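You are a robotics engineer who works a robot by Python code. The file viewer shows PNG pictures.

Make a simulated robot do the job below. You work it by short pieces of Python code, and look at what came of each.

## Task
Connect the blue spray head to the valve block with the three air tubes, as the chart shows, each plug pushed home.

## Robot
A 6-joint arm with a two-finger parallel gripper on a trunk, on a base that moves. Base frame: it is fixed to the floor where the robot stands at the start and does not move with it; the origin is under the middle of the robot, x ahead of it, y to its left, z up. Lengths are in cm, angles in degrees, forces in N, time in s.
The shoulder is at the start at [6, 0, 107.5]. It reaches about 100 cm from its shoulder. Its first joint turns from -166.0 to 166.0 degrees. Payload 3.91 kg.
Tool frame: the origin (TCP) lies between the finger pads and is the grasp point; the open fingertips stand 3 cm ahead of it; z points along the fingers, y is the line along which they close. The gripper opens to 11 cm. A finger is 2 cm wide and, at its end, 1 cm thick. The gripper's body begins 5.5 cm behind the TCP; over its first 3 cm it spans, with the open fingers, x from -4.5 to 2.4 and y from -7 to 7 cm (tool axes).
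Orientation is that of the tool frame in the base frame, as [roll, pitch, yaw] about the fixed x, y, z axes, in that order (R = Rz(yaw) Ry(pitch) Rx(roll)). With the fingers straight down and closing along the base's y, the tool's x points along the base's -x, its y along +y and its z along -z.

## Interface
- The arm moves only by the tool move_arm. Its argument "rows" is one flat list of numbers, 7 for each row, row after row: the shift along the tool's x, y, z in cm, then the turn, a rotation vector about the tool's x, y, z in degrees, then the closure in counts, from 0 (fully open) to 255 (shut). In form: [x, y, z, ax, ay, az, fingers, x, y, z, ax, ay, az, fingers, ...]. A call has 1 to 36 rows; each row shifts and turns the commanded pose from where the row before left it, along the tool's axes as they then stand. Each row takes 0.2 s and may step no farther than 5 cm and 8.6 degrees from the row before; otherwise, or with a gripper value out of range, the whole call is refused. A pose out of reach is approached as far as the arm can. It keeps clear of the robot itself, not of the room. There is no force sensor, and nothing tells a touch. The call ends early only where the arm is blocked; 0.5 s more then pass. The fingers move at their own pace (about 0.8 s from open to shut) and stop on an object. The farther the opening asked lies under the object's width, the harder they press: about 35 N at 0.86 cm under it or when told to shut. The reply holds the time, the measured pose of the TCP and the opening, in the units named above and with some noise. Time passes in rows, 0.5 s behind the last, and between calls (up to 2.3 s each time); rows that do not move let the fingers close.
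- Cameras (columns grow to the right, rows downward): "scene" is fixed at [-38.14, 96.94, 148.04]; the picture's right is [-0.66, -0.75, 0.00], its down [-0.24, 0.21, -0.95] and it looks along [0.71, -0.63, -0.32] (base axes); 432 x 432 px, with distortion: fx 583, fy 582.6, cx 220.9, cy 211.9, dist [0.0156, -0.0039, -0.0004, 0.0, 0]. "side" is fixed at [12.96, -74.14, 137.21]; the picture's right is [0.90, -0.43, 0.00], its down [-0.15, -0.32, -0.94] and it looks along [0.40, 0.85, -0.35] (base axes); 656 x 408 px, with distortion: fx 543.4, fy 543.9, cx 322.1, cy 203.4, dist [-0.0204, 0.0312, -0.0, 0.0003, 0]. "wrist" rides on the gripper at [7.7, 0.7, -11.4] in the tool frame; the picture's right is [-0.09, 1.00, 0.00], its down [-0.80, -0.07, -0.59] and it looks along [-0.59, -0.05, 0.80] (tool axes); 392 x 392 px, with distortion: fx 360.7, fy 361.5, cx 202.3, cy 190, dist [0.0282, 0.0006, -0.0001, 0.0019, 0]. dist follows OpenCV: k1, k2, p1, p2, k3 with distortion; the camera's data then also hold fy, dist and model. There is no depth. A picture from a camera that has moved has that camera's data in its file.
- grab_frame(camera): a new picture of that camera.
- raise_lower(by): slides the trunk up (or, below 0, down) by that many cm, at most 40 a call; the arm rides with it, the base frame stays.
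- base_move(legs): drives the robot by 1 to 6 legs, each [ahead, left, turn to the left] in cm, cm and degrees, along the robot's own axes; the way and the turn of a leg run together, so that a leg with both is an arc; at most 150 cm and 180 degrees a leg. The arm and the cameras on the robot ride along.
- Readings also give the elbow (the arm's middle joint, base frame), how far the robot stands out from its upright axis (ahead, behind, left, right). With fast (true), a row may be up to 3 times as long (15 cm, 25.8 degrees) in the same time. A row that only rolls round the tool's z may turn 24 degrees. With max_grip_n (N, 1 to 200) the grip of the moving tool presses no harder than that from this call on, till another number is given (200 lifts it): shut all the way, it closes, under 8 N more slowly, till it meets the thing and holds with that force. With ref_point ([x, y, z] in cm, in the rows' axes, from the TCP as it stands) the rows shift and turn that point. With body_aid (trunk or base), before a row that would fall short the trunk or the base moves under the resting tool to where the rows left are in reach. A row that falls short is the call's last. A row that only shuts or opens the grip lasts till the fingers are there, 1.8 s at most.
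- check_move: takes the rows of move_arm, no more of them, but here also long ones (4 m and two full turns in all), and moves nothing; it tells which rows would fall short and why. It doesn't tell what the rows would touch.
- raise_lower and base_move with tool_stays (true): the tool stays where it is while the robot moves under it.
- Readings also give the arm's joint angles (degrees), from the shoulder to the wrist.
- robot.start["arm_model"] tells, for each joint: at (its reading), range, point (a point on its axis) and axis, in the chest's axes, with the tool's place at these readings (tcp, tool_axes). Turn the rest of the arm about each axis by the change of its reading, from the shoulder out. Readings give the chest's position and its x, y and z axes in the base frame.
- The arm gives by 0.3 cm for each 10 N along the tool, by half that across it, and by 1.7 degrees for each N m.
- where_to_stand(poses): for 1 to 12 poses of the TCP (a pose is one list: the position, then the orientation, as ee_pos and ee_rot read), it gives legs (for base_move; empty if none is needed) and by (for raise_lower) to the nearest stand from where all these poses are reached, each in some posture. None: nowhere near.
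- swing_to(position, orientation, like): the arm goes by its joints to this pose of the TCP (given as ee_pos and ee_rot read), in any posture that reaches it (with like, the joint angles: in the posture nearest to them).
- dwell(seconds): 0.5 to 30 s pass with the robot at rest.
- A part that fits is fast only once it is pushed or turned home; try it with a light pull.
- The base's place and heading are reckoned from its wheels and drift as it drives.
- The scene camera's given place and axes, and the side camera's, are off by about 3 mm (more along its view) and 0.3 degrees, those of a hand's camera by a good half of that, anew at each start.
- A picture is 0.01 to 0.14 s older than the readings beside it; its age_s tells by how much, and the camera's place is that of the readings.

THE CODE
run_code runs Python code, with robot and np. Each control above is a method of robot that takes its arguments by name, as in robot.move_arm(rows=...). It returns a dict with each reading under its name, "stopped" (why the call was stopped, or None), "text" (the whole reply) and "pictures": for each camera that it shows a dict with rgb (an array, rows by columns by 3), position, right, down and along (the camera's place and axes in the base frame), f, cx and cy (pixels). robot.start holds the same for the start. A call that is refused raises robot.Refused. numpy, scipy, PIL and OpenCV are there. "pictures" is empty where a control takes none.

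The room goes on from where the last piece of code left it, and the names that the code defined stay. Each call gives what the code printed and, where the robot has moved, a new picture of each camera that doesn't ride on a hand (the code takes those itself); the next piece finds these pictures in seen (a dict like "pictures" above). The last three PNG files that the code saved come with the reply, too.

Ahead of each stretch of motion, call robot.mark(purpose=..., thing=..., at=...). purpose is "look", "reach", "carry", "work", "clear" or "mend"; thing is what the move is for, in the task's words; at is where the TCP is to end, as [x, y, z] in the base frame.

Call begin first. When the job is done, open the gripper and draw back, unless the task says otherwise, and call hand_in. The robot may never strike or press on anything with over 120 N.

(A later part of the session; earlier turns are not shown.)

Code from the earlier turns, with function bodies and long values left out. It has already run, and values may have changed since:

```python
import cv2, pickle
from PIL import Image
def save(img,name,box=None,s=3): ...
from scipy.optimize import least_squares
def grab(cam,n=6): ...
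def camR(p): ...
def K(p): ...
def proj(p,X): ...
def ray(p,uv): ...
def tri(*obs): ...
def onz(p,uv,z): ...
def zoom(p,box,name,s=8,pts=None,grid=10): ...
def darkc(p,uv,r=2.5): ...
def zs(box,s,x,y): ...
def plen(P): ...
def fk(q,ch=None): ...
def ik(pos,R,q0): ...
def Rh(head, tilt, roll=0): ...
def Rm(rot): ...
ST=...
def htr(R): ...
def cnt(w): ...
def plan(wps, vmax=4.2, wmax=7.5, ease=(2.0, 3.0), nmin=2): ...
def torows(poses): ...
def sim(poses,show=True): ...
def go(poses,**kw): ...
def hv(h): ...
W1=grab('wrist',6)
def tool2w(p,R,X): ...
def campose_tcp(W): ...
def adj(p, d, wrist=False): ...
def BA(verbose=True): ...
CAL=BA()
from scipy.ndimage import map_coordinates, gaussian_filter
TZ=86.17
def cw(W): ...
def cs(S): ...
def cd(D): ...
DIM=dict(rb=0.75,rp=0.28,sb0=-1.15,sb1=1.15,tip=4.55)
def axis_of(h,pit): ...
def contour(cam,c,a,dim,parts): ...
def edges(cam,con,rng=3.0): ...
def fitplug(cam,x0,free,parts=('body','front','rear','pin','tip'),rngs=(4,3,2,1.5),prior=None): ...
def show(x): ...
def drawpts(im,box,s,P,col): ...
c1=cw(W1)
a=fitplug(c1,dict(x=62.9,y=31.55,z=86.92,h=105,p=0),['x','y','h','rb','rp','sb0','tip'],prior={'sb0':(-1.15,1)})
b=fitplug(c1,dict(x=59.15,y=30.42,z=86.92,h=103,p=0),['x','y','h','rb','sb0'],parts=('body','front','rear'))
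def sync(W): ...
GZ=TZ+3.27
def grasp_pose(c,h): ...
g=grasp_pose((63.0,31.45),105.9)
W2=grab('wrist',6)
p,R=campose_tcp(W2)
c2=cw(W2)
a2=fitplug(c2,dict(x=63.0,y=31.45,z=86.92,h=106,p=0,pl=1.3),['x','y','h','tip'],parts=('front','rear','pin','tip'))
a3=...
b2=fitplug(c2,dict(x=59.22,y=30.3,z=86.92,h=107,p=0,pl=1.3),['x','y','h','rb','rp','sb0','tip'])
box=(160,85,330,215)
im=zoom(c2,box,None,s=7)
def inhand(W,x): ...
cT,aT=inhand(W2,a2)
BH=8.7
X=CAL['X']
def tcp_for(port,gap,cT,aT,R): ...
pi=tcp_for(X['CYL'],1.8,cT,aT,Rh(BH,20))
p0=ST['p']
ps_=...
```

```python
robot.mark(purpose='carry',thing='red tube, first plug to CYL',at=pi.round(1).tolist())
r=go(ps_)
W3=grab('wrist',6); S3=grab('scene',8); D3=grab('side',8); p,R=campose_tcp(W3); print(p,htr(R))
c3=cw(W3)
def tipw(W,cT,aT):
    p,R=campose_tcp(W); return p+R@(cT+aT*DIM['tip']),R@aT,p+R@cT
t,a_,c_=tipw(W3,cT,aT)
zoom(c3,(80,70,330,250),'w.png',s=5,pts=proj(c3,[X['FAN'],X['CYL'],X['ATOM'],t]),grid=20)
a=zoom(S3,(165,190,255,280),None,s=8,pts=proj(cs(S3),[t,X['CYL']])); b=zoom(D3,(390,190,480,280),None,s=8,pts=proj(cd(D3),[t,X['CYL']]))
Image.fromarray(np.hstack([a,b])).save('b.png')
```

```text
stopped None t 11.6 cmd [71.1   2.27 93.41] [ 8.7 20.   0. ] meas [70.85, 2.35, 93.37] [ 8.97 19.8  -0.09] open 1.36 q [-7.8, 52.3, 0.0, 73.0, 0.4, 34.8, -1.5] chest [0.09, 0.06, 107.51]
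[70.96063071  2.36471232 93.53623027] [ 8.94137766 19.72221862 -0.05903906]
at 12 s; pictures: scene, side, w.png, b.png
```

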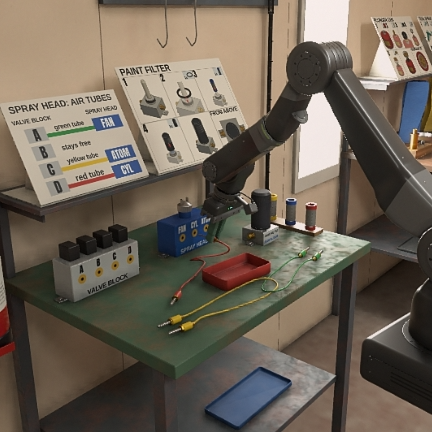

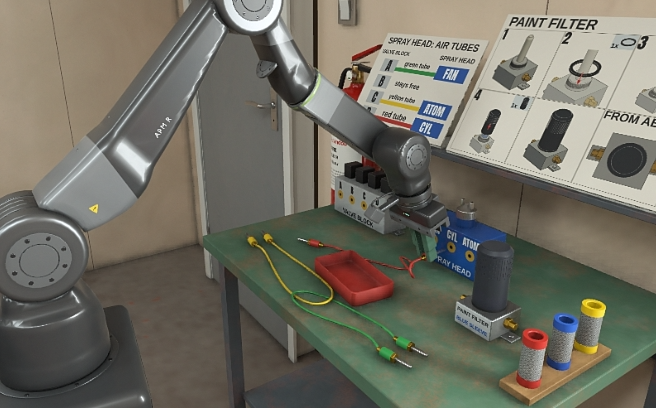

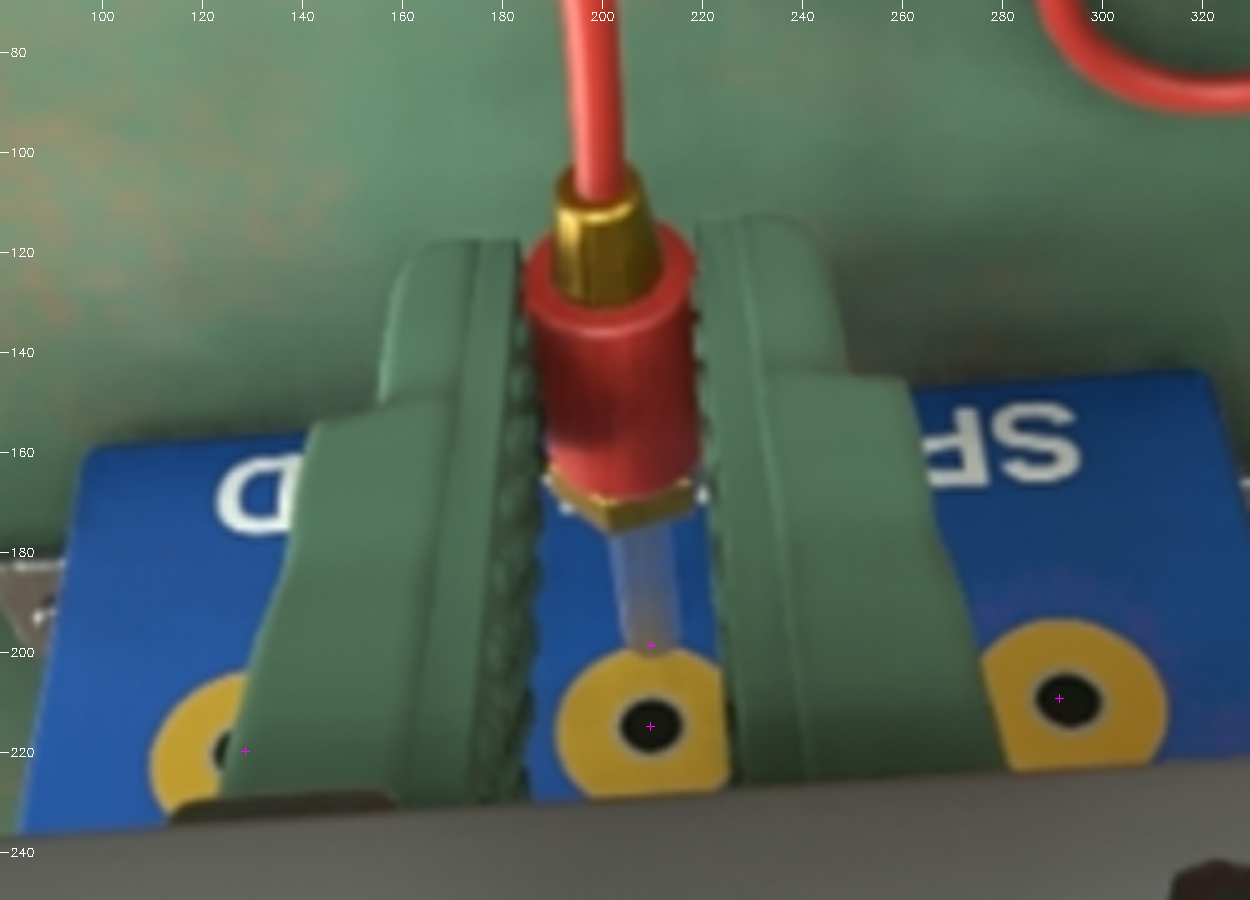

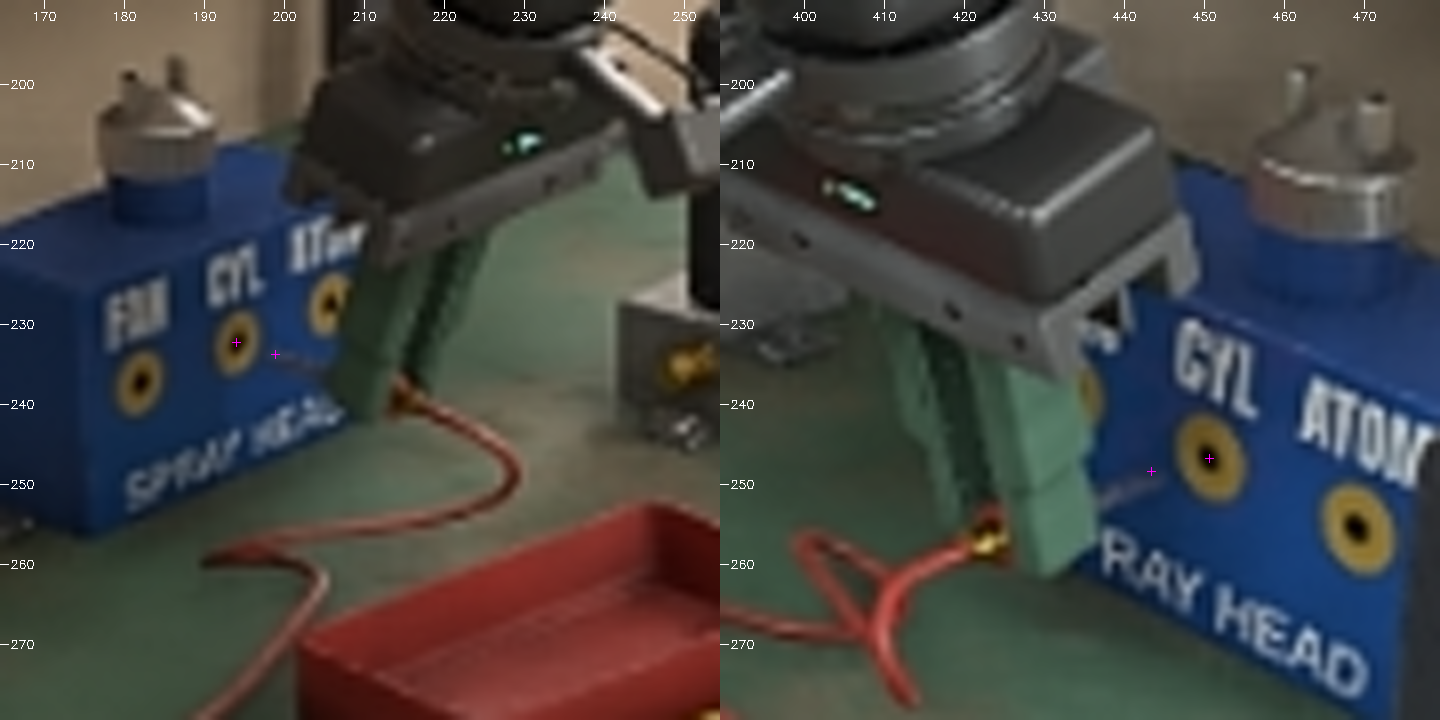

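```python
U=hv(BH); V=hv(BH+90); Z=np.array([0,0,1.])
# tidy port model: one line, spacing 4.8 within a block
PORT={}
for grp in (['A','B','C','D'],['FAN','CYL','ATOM']):
    m=np.mean([X[k] for k in grp],0); n=len(grp)
    for i,k in enumerate(grp): PORT[k]=m+V*4.8*((n-1)/2-i); PORT[k][2]=90.97
print({k:(v-X[k]).round(2) for k,v in PORT.items()})
def ringcon(P,r,n=32):
    out=[]
    for t in np.linspace(0,2*np.pi,n,endpoint=False):
        e=np.cos(t)*V+np.sin(t)*Z; e2=np.cos(t+.05)*V+np.sin(t+.05)*Z
        out.append((P+r*e,P+(r+.05)*e,P+r*e2,'ring'))
    return out
def samp(cam,uv):
    return np.stack([map_coordinates(cam['rgb'][:,:,c].astype(float),[uv[:,1],uv[:,0]],order=1,mode='constant') for c in range(3)],1)
def isgold(c): return (c[:,0]>c[:,2]*1.7+10)&(c[:,1]>c[:,2]*1.4)&(c[:,0]>c[:,1]*1.08)&(c[:,0]<c[:,1]*1.6)
def isface(c,k):
    if k in 'ABCD': return (np.abs(c[:,0]-c[:,1])<14)&(np.abs(c[:,2]-c[:,1])<20)&(c[:,1]>70)
    return (c[:,2]>c[:,0]*1.6)&(c[:,2]>c[:,1]*1.25)
RR=[1.1]
def fitports(cam,names,d0=np.zeros(3),fit_r=False,name=None):
    # shift d of the port row as the wrist camera sees it, plus a small roll of the row
    x=np.r_[d0,0.,RR[0]]; P0=np.mean([PORT[k] for k in names],0)
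    def con(x,r=None):
        return [c for k in names for c in ringcon(PORT[k]+x[:3]+Z*np.radians(x[3])*((PORT[k]-P0)@V),(x[4] if fit_r else RR[0])+(r or 0))]
    ks=[k for k in names for i in range(32)]
    for rng in (5,3,2,1.5):
        E,N,Wt=edges(cam,con(x),rng)
        ci=samp(cam,E-2.2*N); co=samp(cam,E+2.5*N)
        ok=isgold(ci)&np.array([isface(co[i:i+1],ks[i])[0] for i in range(len(ks))])
        def f(v): return np.r_[((proj(cam,[c[0] for c in con(v)])-E)*N).sum(1)[ok],v[:3]/0.5*0.2,v[3]/0.3*0.2,(v[4]-RR[0])*0.5]
        s=least_squares(f,x,loss='soft_l1',f_scale=0.3); x=s.x
    print('ports shift u,v,z',np.round([x[:3]@U,x[:3]@V,x[2]],3),'roll',round(x[3],2),'r',round(x[4],3),'n',ok.sum(),'rms',np.sqrt(np.mean(s.fun[:-5]**2)).round(2))
    if name:
        box=(80,120,330,250); im=zoom(cam,box,None,s=5,grid=20); drawpts(im,box,5,E[ok],(0,255,255)); Image.fromarray(im).save(name)
    return x
x=fitports(c3,['FAN','CYL','ATOM'],fit_r=True,name='a.png'); RR[0]=x[4]
def refit(W,cT,aT,parts=('front','rear','pin','tip')):
    cam=cw(W); p,R=campose_tcp(W); c=p+R@cT; a=R@aT
    x0=dict(x=c[0],y=c[1],z=c[2],h=np.degrees(np.arctan2(a[1],a[0])),p=np.degrees(np.arcsin(a[2])),pl=1.3)
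    y=fitplug(cam,x0,['x','y','h','p'],parts=parts,rngs=(2.5,1.5,1.5)); show(y); return y
y=refit(W3,cT,aT); cT3,aT3=inhand(W3,y); print(cT3,aT3)
for cc,aa in ((cT,aT),(cT3,aT3)):
    t,a_,c_=tipw(W3,cc,aa); d=PORT['CYL']+x[:3]-t; print('port - tip',np.round([d@U,d@V,d[2]],3))
t2=t-x[:3]
a=zoom(S3,(185,222,220,247),None,s=20,pts=proj(cs(S3),[t2,t2-a_*1,t2-a_*2,X['CYL']]),grid=5); b=zoom(D3,(425,237,460,262),None,s=20,pts=proj(cd(D3),[t2,t2-a_*1,t2-a_*2,X['CYL']]),grid=5)
Image.fromarray(np.hstack([a,b])).save('b.png')
```

```text
{'A': array([ 0.01, -0.02, -0.01]), 'B': array([-0.  , -0.02, -0.01]), 'C': array([-0.  ,  0.01, -0.  ]), 'D': array([-0.  ,  0.02, -0.  ]), 'FAN': array([ 0.01,  0.  , -0.  ]), 'CYL': array([-0.03, -0.02, -0.01]), 'ATOM': array([ 0.02,  0.02, -0.01])}
ports shift u,v,z [-0.263  0.034  0.176] roll 0.15 r 1.117 n 40 rms 0.09
{'rb': 0.755, 'rp': 0.3, 'sb0': -1.07, 'sb1': 1.07, 'tip': 4.75, 'x': 71.844, 'y': 2.499, 'z': 91.086, 'h': 8.978, 'p': -0.568, 'pl': 1.3, 'rms': 0.483}
[-1.37518225e-02 -2.08241837e-03  2.60835097e+00] [-9.37947074e-01  6.47681721e-04  3.46777835e-01]
port - tip [ 1.639 -0.121  0.075]
port - tip [ 1.616 -0.134  0.108]
at 12 s; pictures: a.png, b.png
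```

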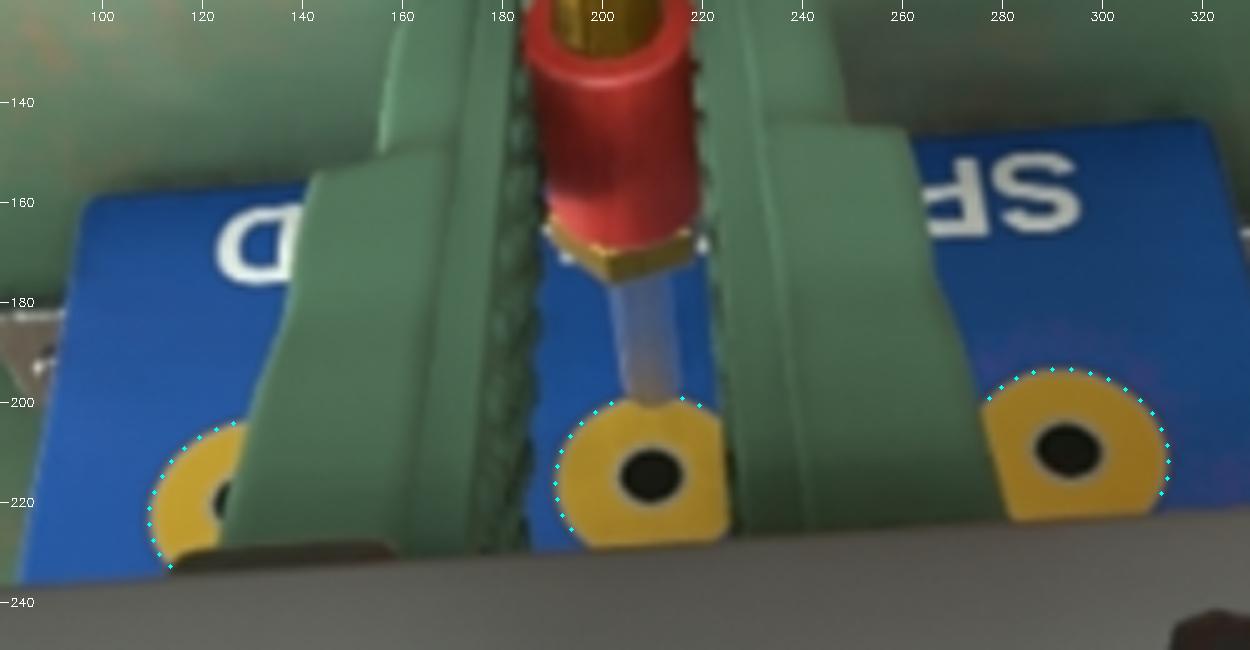

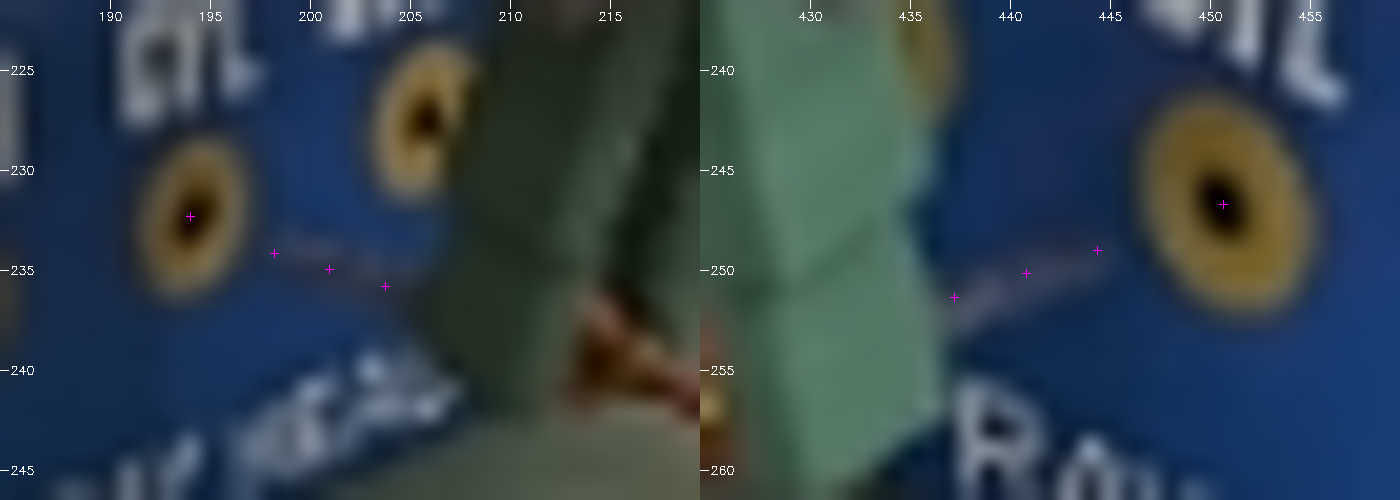

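```python
def shifted(d_uvz,dh=0,dt=0,tipT=None):
    # commanded pose with the plug's tip shifted (bench axes) and the hand turned about the tip
    h=htr(ST['R'])+np.array([dh,dt,0]); R2=Rh(*h)
    tipT=cT+aT*DIM['tip'] if tipT is None else tipT
    tip=ST['p']+ST['R']@tipT+d_uvz[0]*U+d_uvz[1]*V+d_uvz[2]*Z
    return tip-R2@tipT,tuple(h)
cT=(cT+cT3)/2; aT=(aT+aT3)/2; aT/=np.linalg.norm(aT)
pa,ha=shifted((0.7,-0.13,0.11),-0.2,0.4); pb,hb=shifted((1.45,-0.13,0.11),-0.2,0.4)
robot.mark(purpose='carry',thing='red tube, first plug to CYL',at=pb.round(1).tolist())
r=go([(pa,Rh(*ha),255),(pb,Rh(*hb),255)])
W4=grab('wrist',6); S4=grab('scene',8); D4=grab('side',8); p,R=campose_tcp(W4); print(p,htr(R))
c4=cw(W4); x=fitports(c4,['FAN','CYL','ATOM'],d0=x[:3])
t,a_,c_=tipw(W4,cT,aT); d=PORT['CYL']+x[:3]-t; print('port - tip',np.round([d@U,d@V,d[2]],3))
zoom(c4,(160,140,260,240),'w.png',s=10,pts=proj(c4,[PORT['CYL']+x[:3],t]),grid=10)
t2=t-x[:3]
a=zoom(S4,(185,222,220,247),None,s=20,pts=proj(cs(S4),[t2,t2-a_*1,t2-a_*2]),grid=5); b=zoom(D4,(425,237,460,262),None,s=20,pts=proj(cd(D4),[t2,t2-a_*1,t2-a_*2]),grid=5)
Image.fromarray(np.hstack([a,b])).save('b.png')
```

```text
stopped None t 13.0 cmd [72.53  2.38 93.48] [ 8.5 20.4  0. ] meas [72.2, 2.55, 93.43] [ 8.43 20.3  -0.19] open 1.36 q [-7.8, 53.5, 0.0, 70.5, 0.1, 35.5, -0.8] chest [0.11, 0.06, 107.51]
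[72.39844044  2.4421366  93.29662244] [ 8.44658392 20.41581071 -0.35907502]
ports shift u,v,z [-0.247 -0.008 -0.063] roll -0.05 r 1.117 n 67 rms 0.14
port - tip [0.181 0.033 0.023]
at 14 s; pictures: scene, side, w.png, b.png
```

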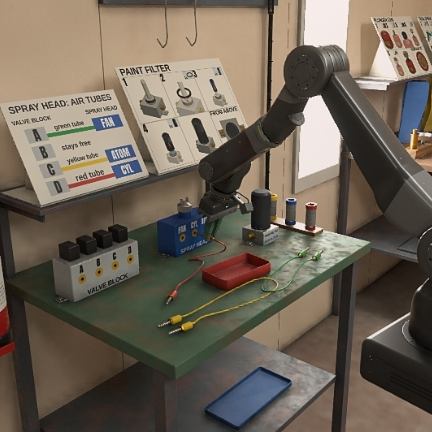

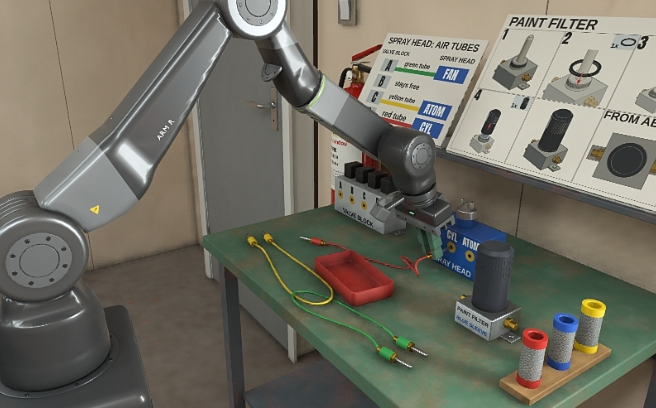

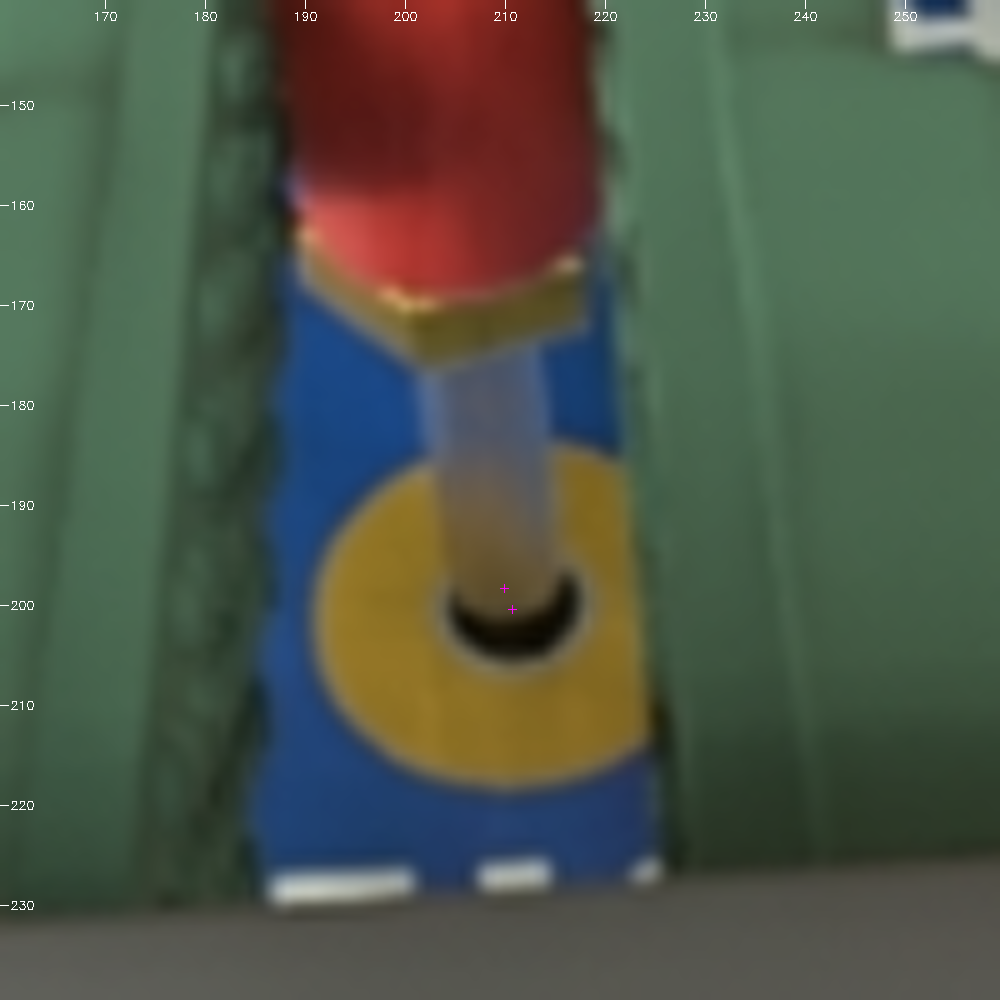

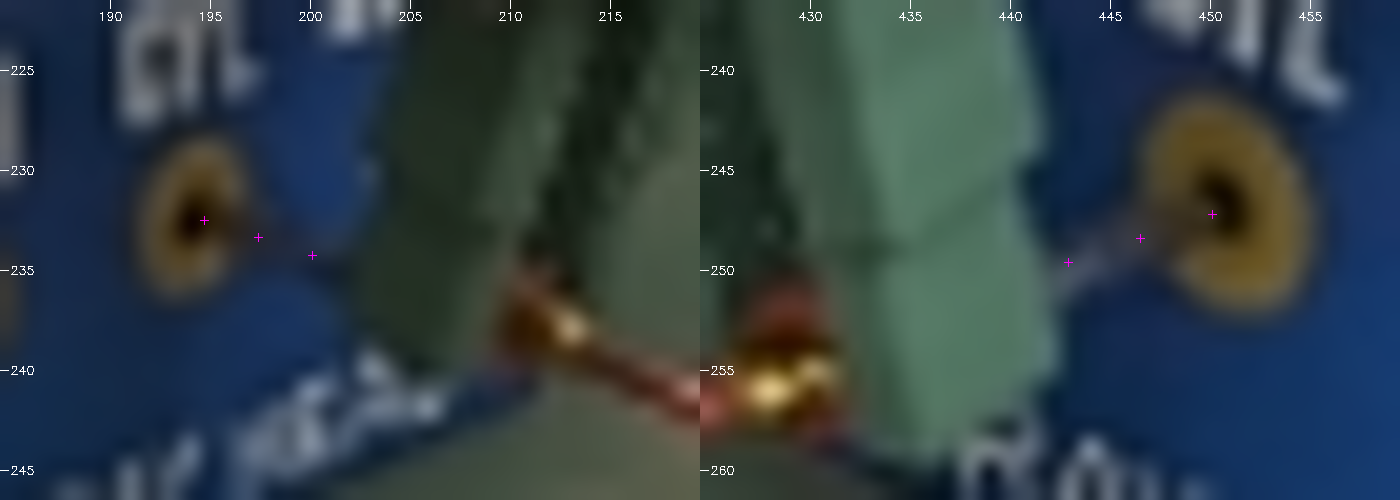

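```python
def line(ds,dv=0,dz=0,g=None):
    # poses along the port axis from the commanded pose
    return [(ST['p']+U*d+V*dv+Z*dz,ST['R'],ST['g'] if g is None else g) for d in ds]
P_mouth=ST['p'].copy()
ps_=line([0.5,1.3,2.1,2.8,3.3,3.65],0.02,0.03)
robot.mark(purpose='work',thing='push red plug home in CYL',at=ps_[-1][0].round(1).tolist())
r=go(ps_)
def look(port,names,d0,tag='w.png'):
    W=grab('wrist',6); c=cw(W); p,R=campose_tcp(W); print('cam tcp',p.round(2),htr(R).round(2))
    x=fitports(c,names,d0=d0)
    t,a_,c_=tipw(W,cT,aT); d=PORT[port]+x[:3]-t; print('port - tip',np.round([d@U,d@V,d[2]],3))
    zoom(c,(100,90,310,240),tag,s=6,pts=proj(c,[PORT[port]+x[:3]]),grid=10)
    return W,x,np.array([d@U,d@V,d[2]])
W5,x5,d5=look('CYL',['FAN','CYL','ATOM'],x[:3])
S5=grab('scene',8); D5=grab('side',8)
a=zoom(S5,(175,212,225,252),None,s=14,grid=5); b=zoom(D5,(420,227,470,267),None,s=14,grid=5)
Image.fromarray(np.hstack([a,b])).save('b.png')
```

```text
stopped None t 15.1 cmd [76.14  2.95 93.51] [ 8.5 20.4  0. ] meas [75.48, 3.05, 93.55] [ 8.47 19.4  -0.09] open 1.36 q [-7.8, 57.2, 0.0, 62.2, 0.3, 41.0, -1.0] chest [0.05, 0.15, 107.55]
cam tcp [75.57  3.01 93.46] [ 8.58 19.52 -0.11]
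ports shift u,v,z [-0.215  0.081 -0.037] roll -0.03 r 1.117 n 71 rms 0.19
port - tip [-2.969  0.014 -0.024]
at 17 s; pictures: scene, side, w.png, b.png
```

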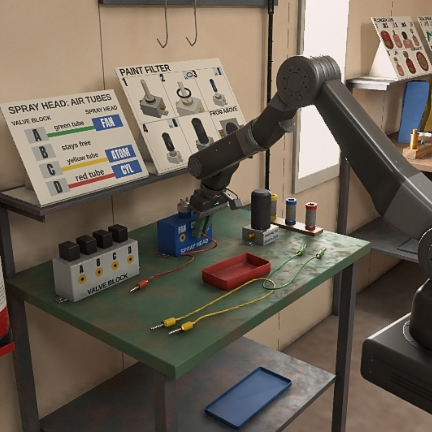

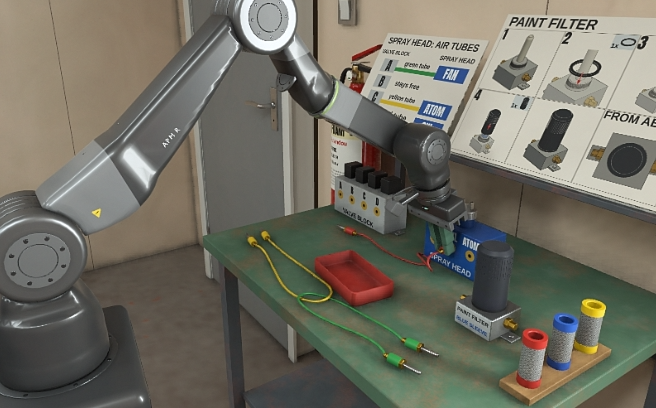

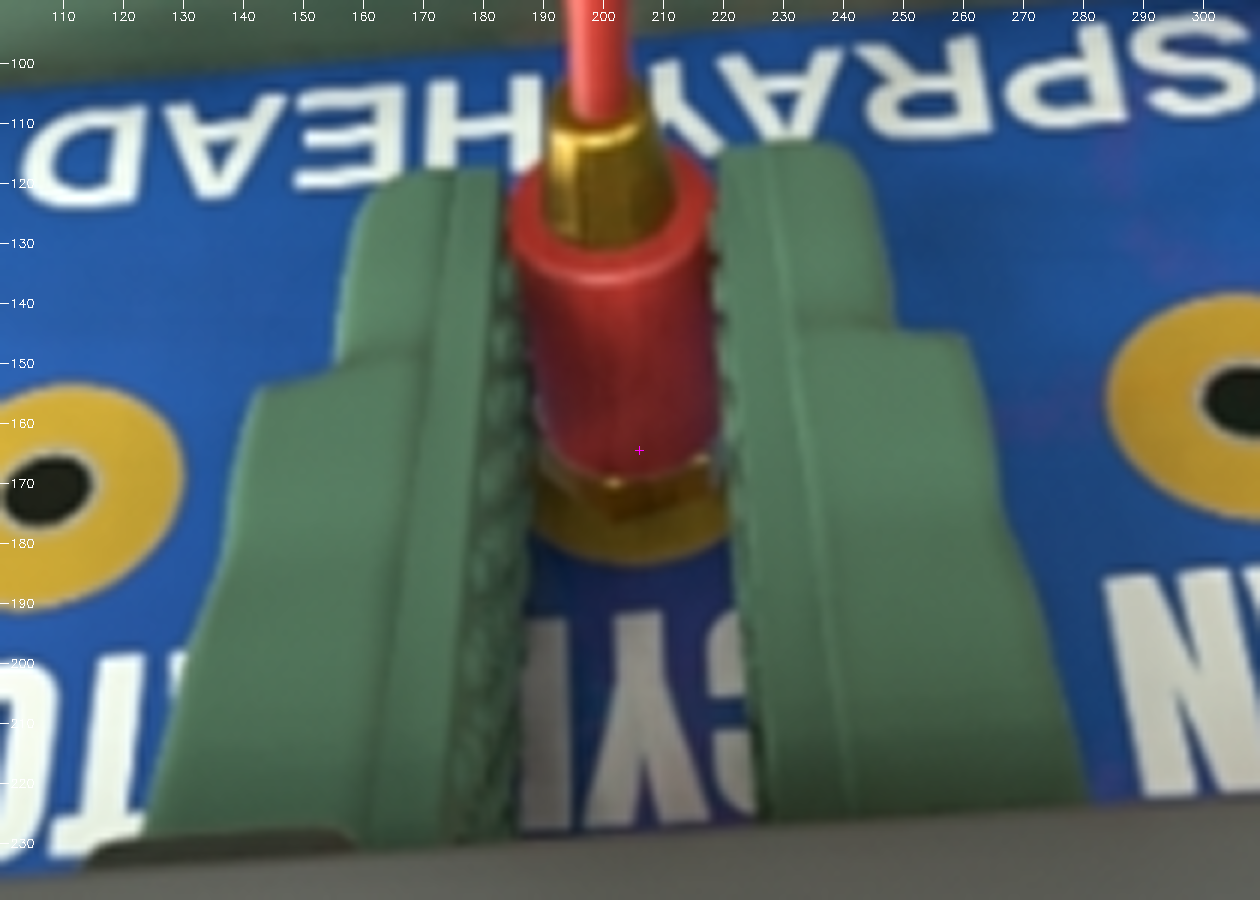

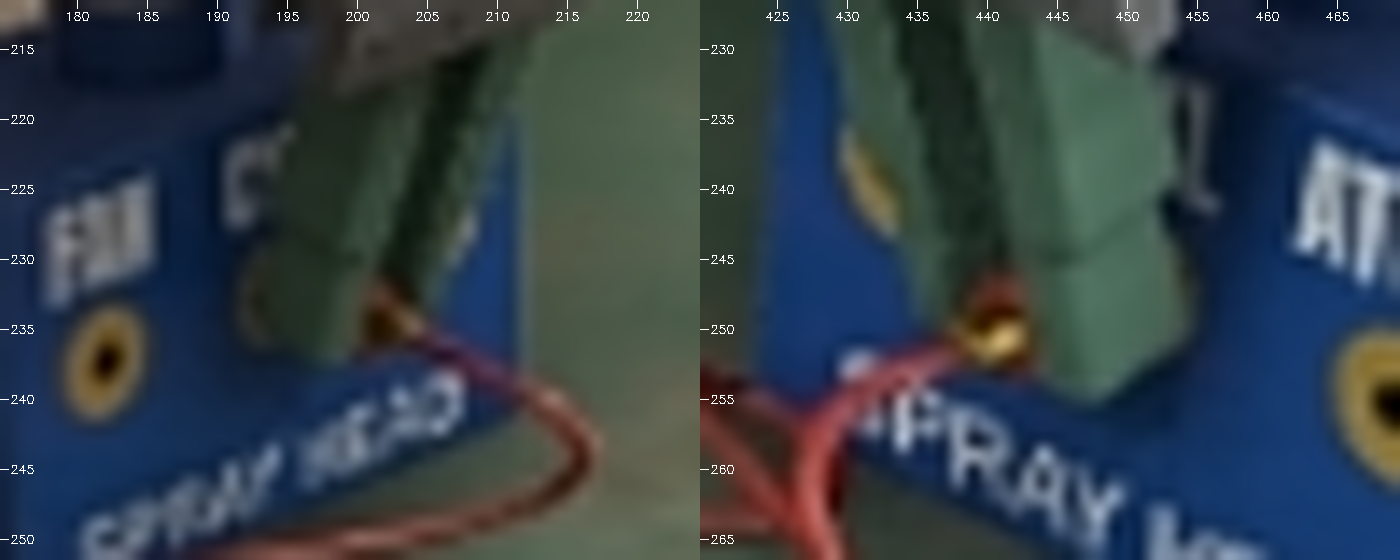

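```python
def hexfit(cam,c,a,uvs,phi0):
    n=np.cross(Z,a); n/=np.linalg.norm(n); w=np.cross(a,n)
    def f(v): return (proj(cam,[c+a*v[0]+v[1]*(np.cos(np.radians(v[2]+60*i))*w+np.sin(np.radians(v[2]+60*i))*n) for i in (-1,0,1)])-np.array(uvs)).ravel()
    s=least_squares(f,[1.6,0.75,phi0]); return s.x.round(3),s.fun.round(2)
print(hexfit(c2,np.array([b2['x'],b2['y'],b2['z']]),axis_of(b2['h'],0),[(273.6,160.6),(288.5,168.3),(304.5,163.5)],-10))
print(hexfit(c2,np.array([a2['x'],a2['y'],a2['z']]),axis_of(a2['h'],0),[(189.6,168.3),(202,177),(218,172.3)],-10))
t,a_,c_=tipw(W5,cT,aT)
hx=hexfit(cw(W5),c_,a_,[(189.6,168.3),(202.2,177),(218,172.3)],-10); print(hx)
print('collar to face',(PORT['CYL']+x5[:3]-(c_+a_*hx[0][0]))@U)
im=cw(W5)['rgb'].astype(float); im=np.clip(255*(im/255)**0.6,0,255).astype(np.uint8)
zoom(im,(175,145,240,195),'a.png',s=16,grid=5)
zoom(D5,(230,190,470,380),'b.png',s=5)
zoom(S5,(100,220,340,345),'c.png',s=5)
```

```text
(array([  1.63 ,   0.791, -13.413]), array([ 0.24, -0.23, -0.11,  0.43,  0.02, -0.18]))
(array([  1.649,   0.792, -15.577]), array([ 0.25, -0.18, -0.06,  0.03,  0.26,  0.09]))
(array([  1.643,   0.79 , -14.822]), array([ 0.25, -0.06, -0.2 ,  0.05,  0.23, -0.02]))
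collar to face 0.13755358172711543
at 17 s; pictures: a.png, b.png, c.png
```

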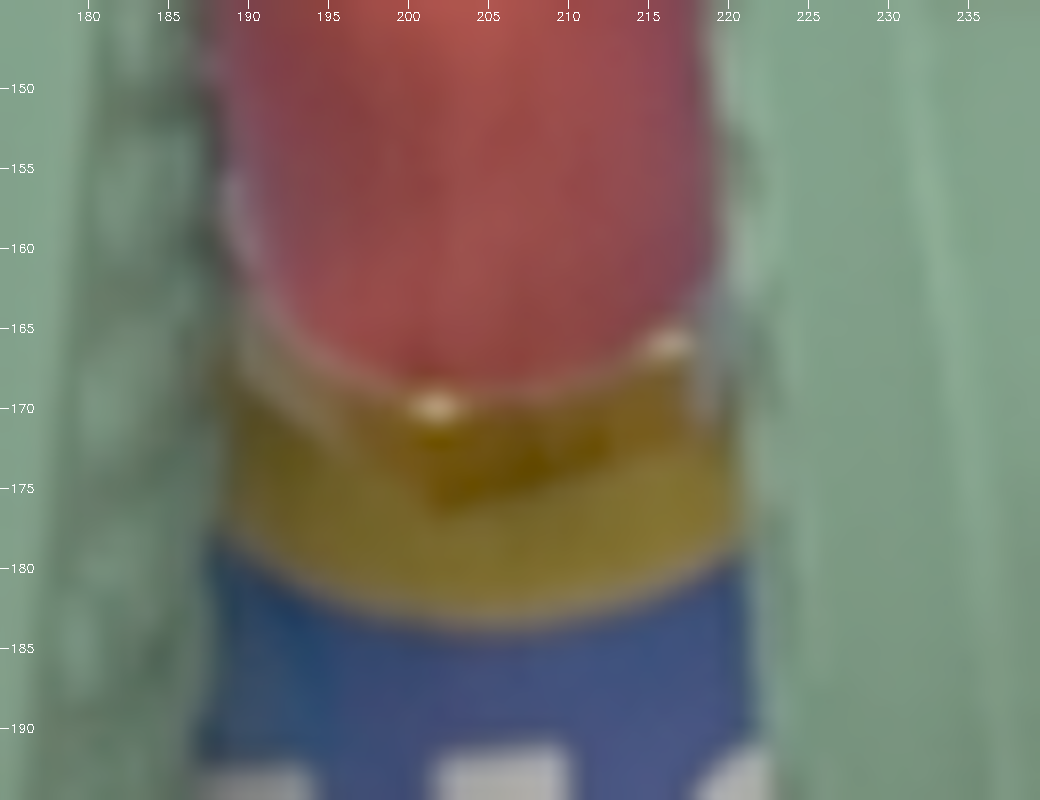

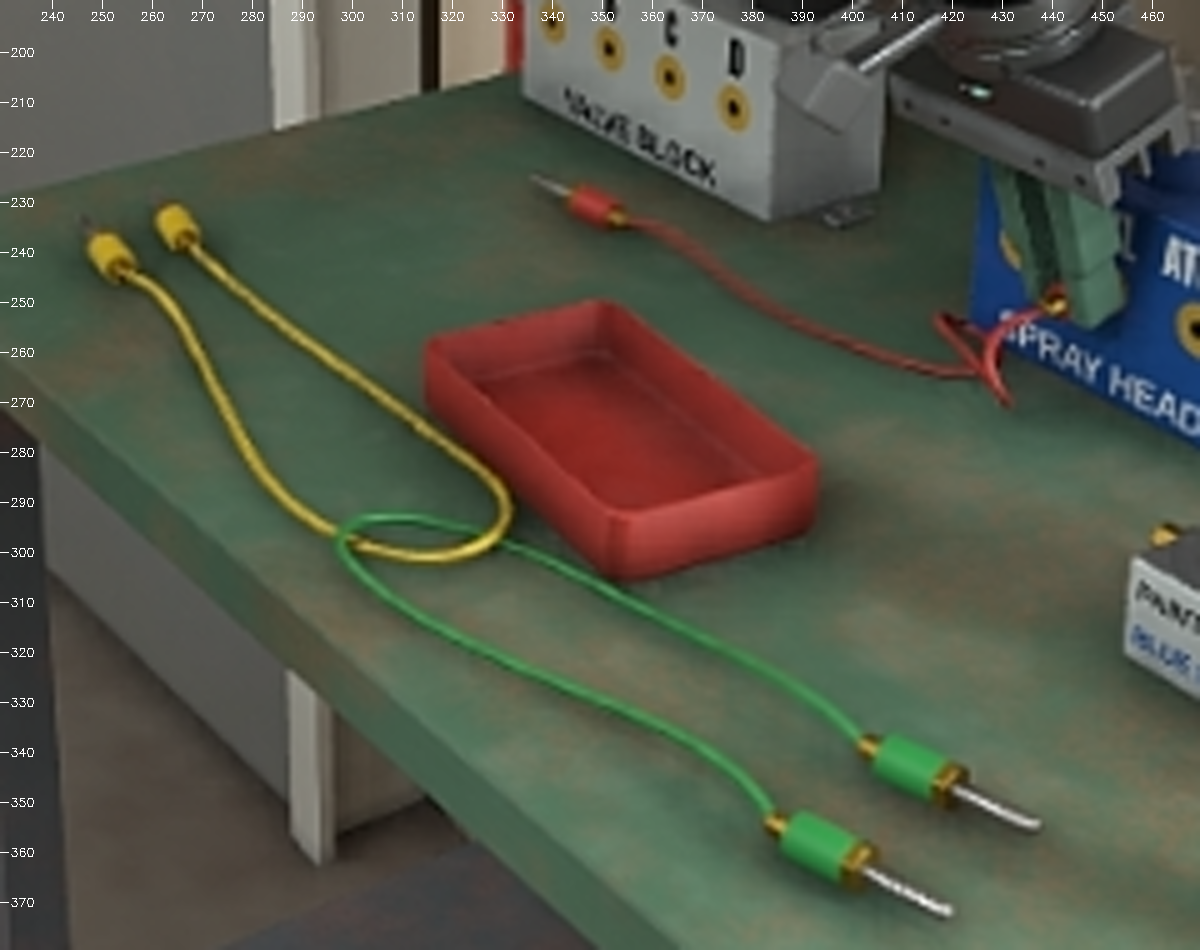

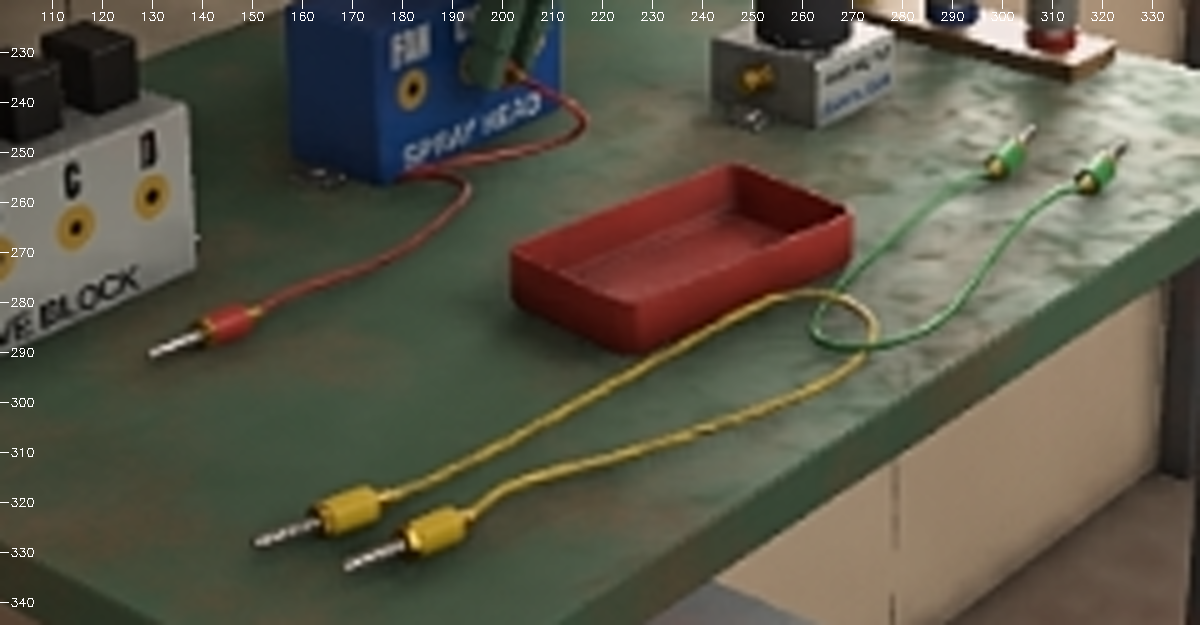

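```python
ps_=line([0.3])
robot.mark(purpose='work',thing='push red plug home in CYL',at=ps_[-1][0].round(1).tolist())
r=go(ps_)
W6,x6,d6=look('CYL',['FAN','CYL','ATOM'],x5[:3])
y=refit(W6,cT,aT,parts=('front','rear'))
im=cw(W6)['rgb'].astype(float); im=np.clip(255*(im/255)**0.6,0,255).astype(np.uint8)
zoom(im,(175,145,240,195),'a.png',s=16,grid=5)
```

```text
stopped None t 17.4 cmd [76.43  2.99 93.51] [ 8.5 20.4  0. ] meas [75.49, 3.05, 93.56] [ 8.47 19.3  -0.09] open 1.36 q [-7.8, 57.4, 0.0, 61.8, 0.3, 41.5, -0.9] chest [-0.02, 0.04, 107.52]
cam tcp [75.43  2.97 93.55] [ 8.41 19.14 -0.03]
ports shift u,v,z [-0.389  0.056  0.035] roll 0.17 r 1.117 n 71 rms 0.21
port - tip [-2.979  0.018 -0.009]
{'rb': 0.755, 'rp': 0.3, 'sb0': -1.07, 'sb1': 1.07, 'tip': 4.75, 'x': 76.303, 'y': 3.11, 'z': 91.093, 'h': 7.973, 'p': -5.271, 'pl': 1.3, 'rms': 0.286}
at 18 s; pictures: scene, side, w.png, a.png
```

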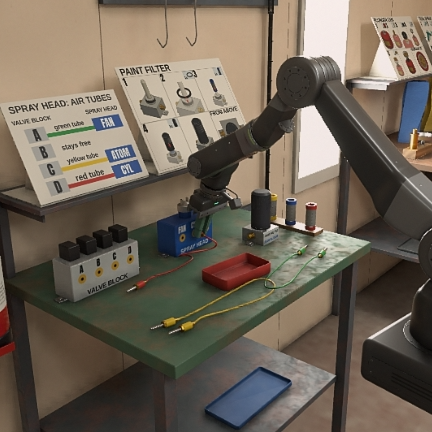

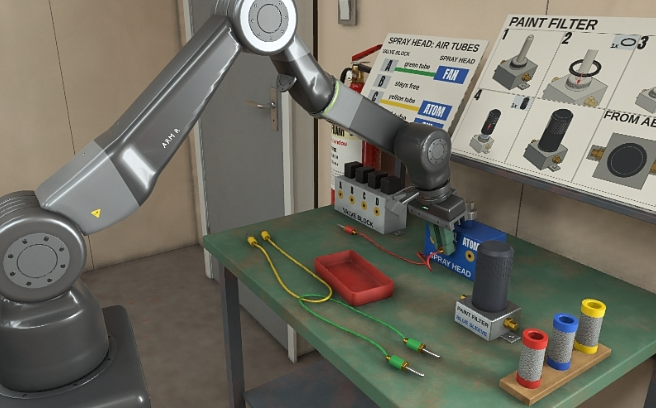

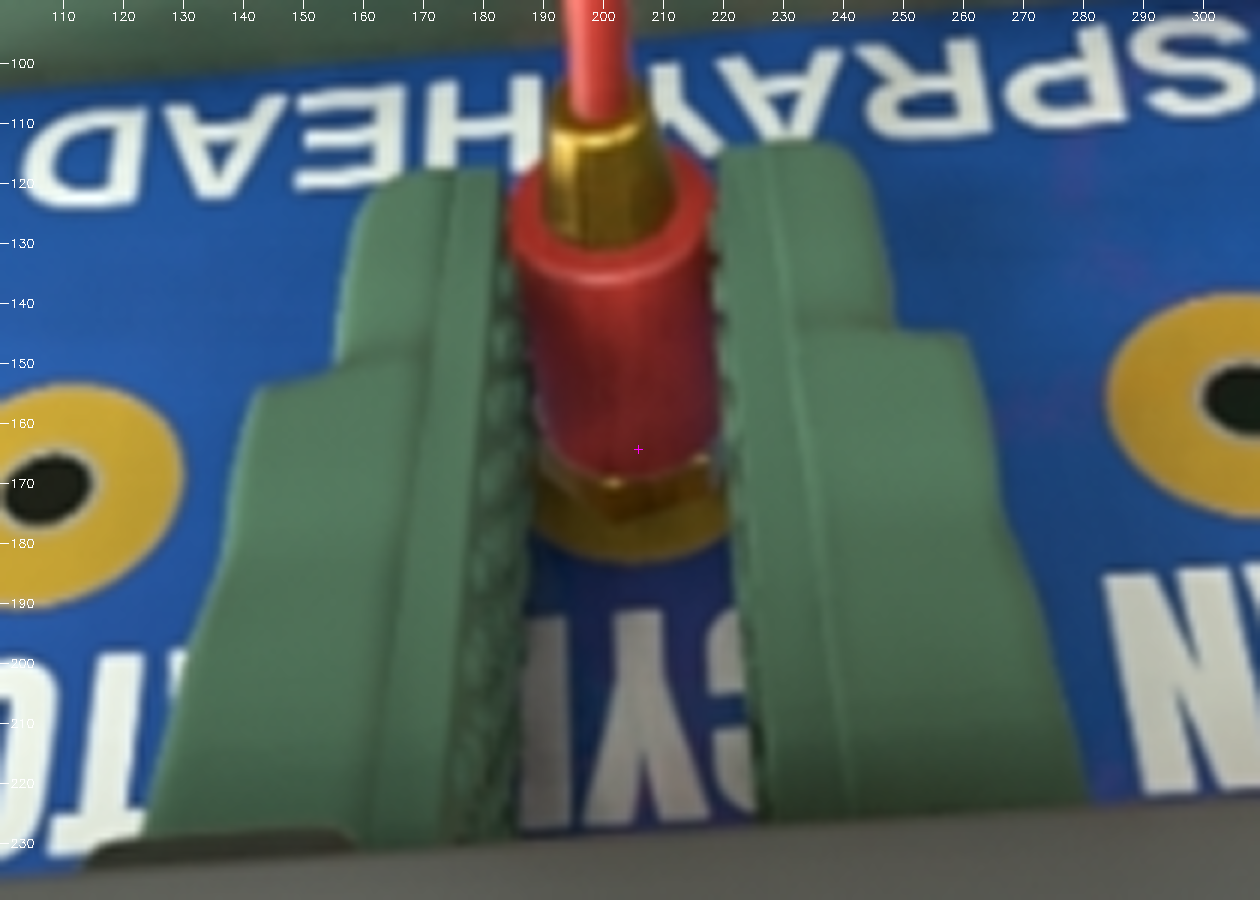

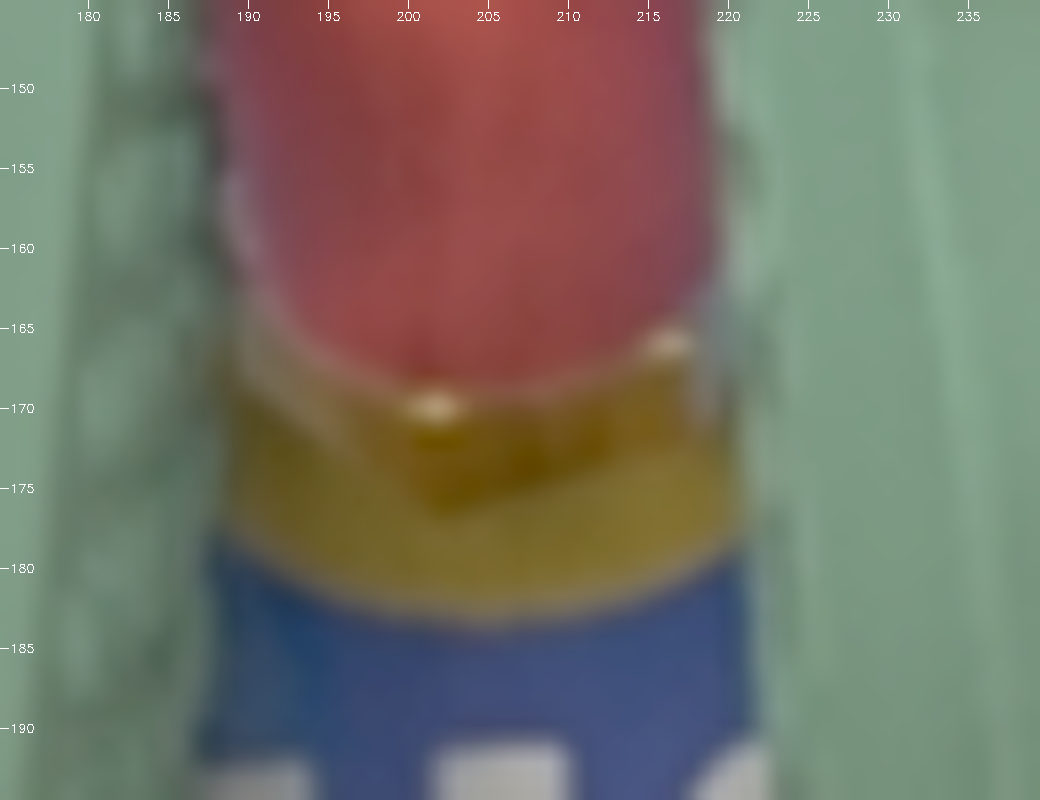

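```python
ps_=line([-0.6,-1.0])
robot.mark(purpose='work',thing='light pull on red plug in CYL',at=ps_[-1][0].round(1).tolist())
r=go(ps_)
W7,x7,d7=look('CYL',['FAN','CYL','ATOM'],x5[:3])
im=cw(W7)['rgb'].astype(float); im=np.clip(255*(im/255)**0.6,0,255).astype(np.uint8)
zoom(im,(175,145,240,195),'a.png',s=16,grid=5)
S7=grab('scene',8); D7=grab('side',8)
zoom(D7,(230,190,470,400),'b.png',s=5)
```

```text
stopped None t 18.2 cmd [75.44  2.84 93.51] [ 8.5 20.4  0. ] meas [75.45, 3.05, 93.51] [ 8.57 20.1  -0.09] open 1.36 q [-7.7, 56.7, 0.0, 63.3, 0.3, 39.8, -1.0] chest [0.26, 0.12, 107.51]
cam tcp [75.49  2.99 93.41] [ 8.57 20.06 -0.07]
ports shift u,v,z [-0.268  0.07  -0.051] roll 0.07 r 1.117 n 71 rms 0.2
port - tip [-2.967  0.013 -0.04 ]
at 20 s; pictures: scene, side, w.png, a.png, b.png
```

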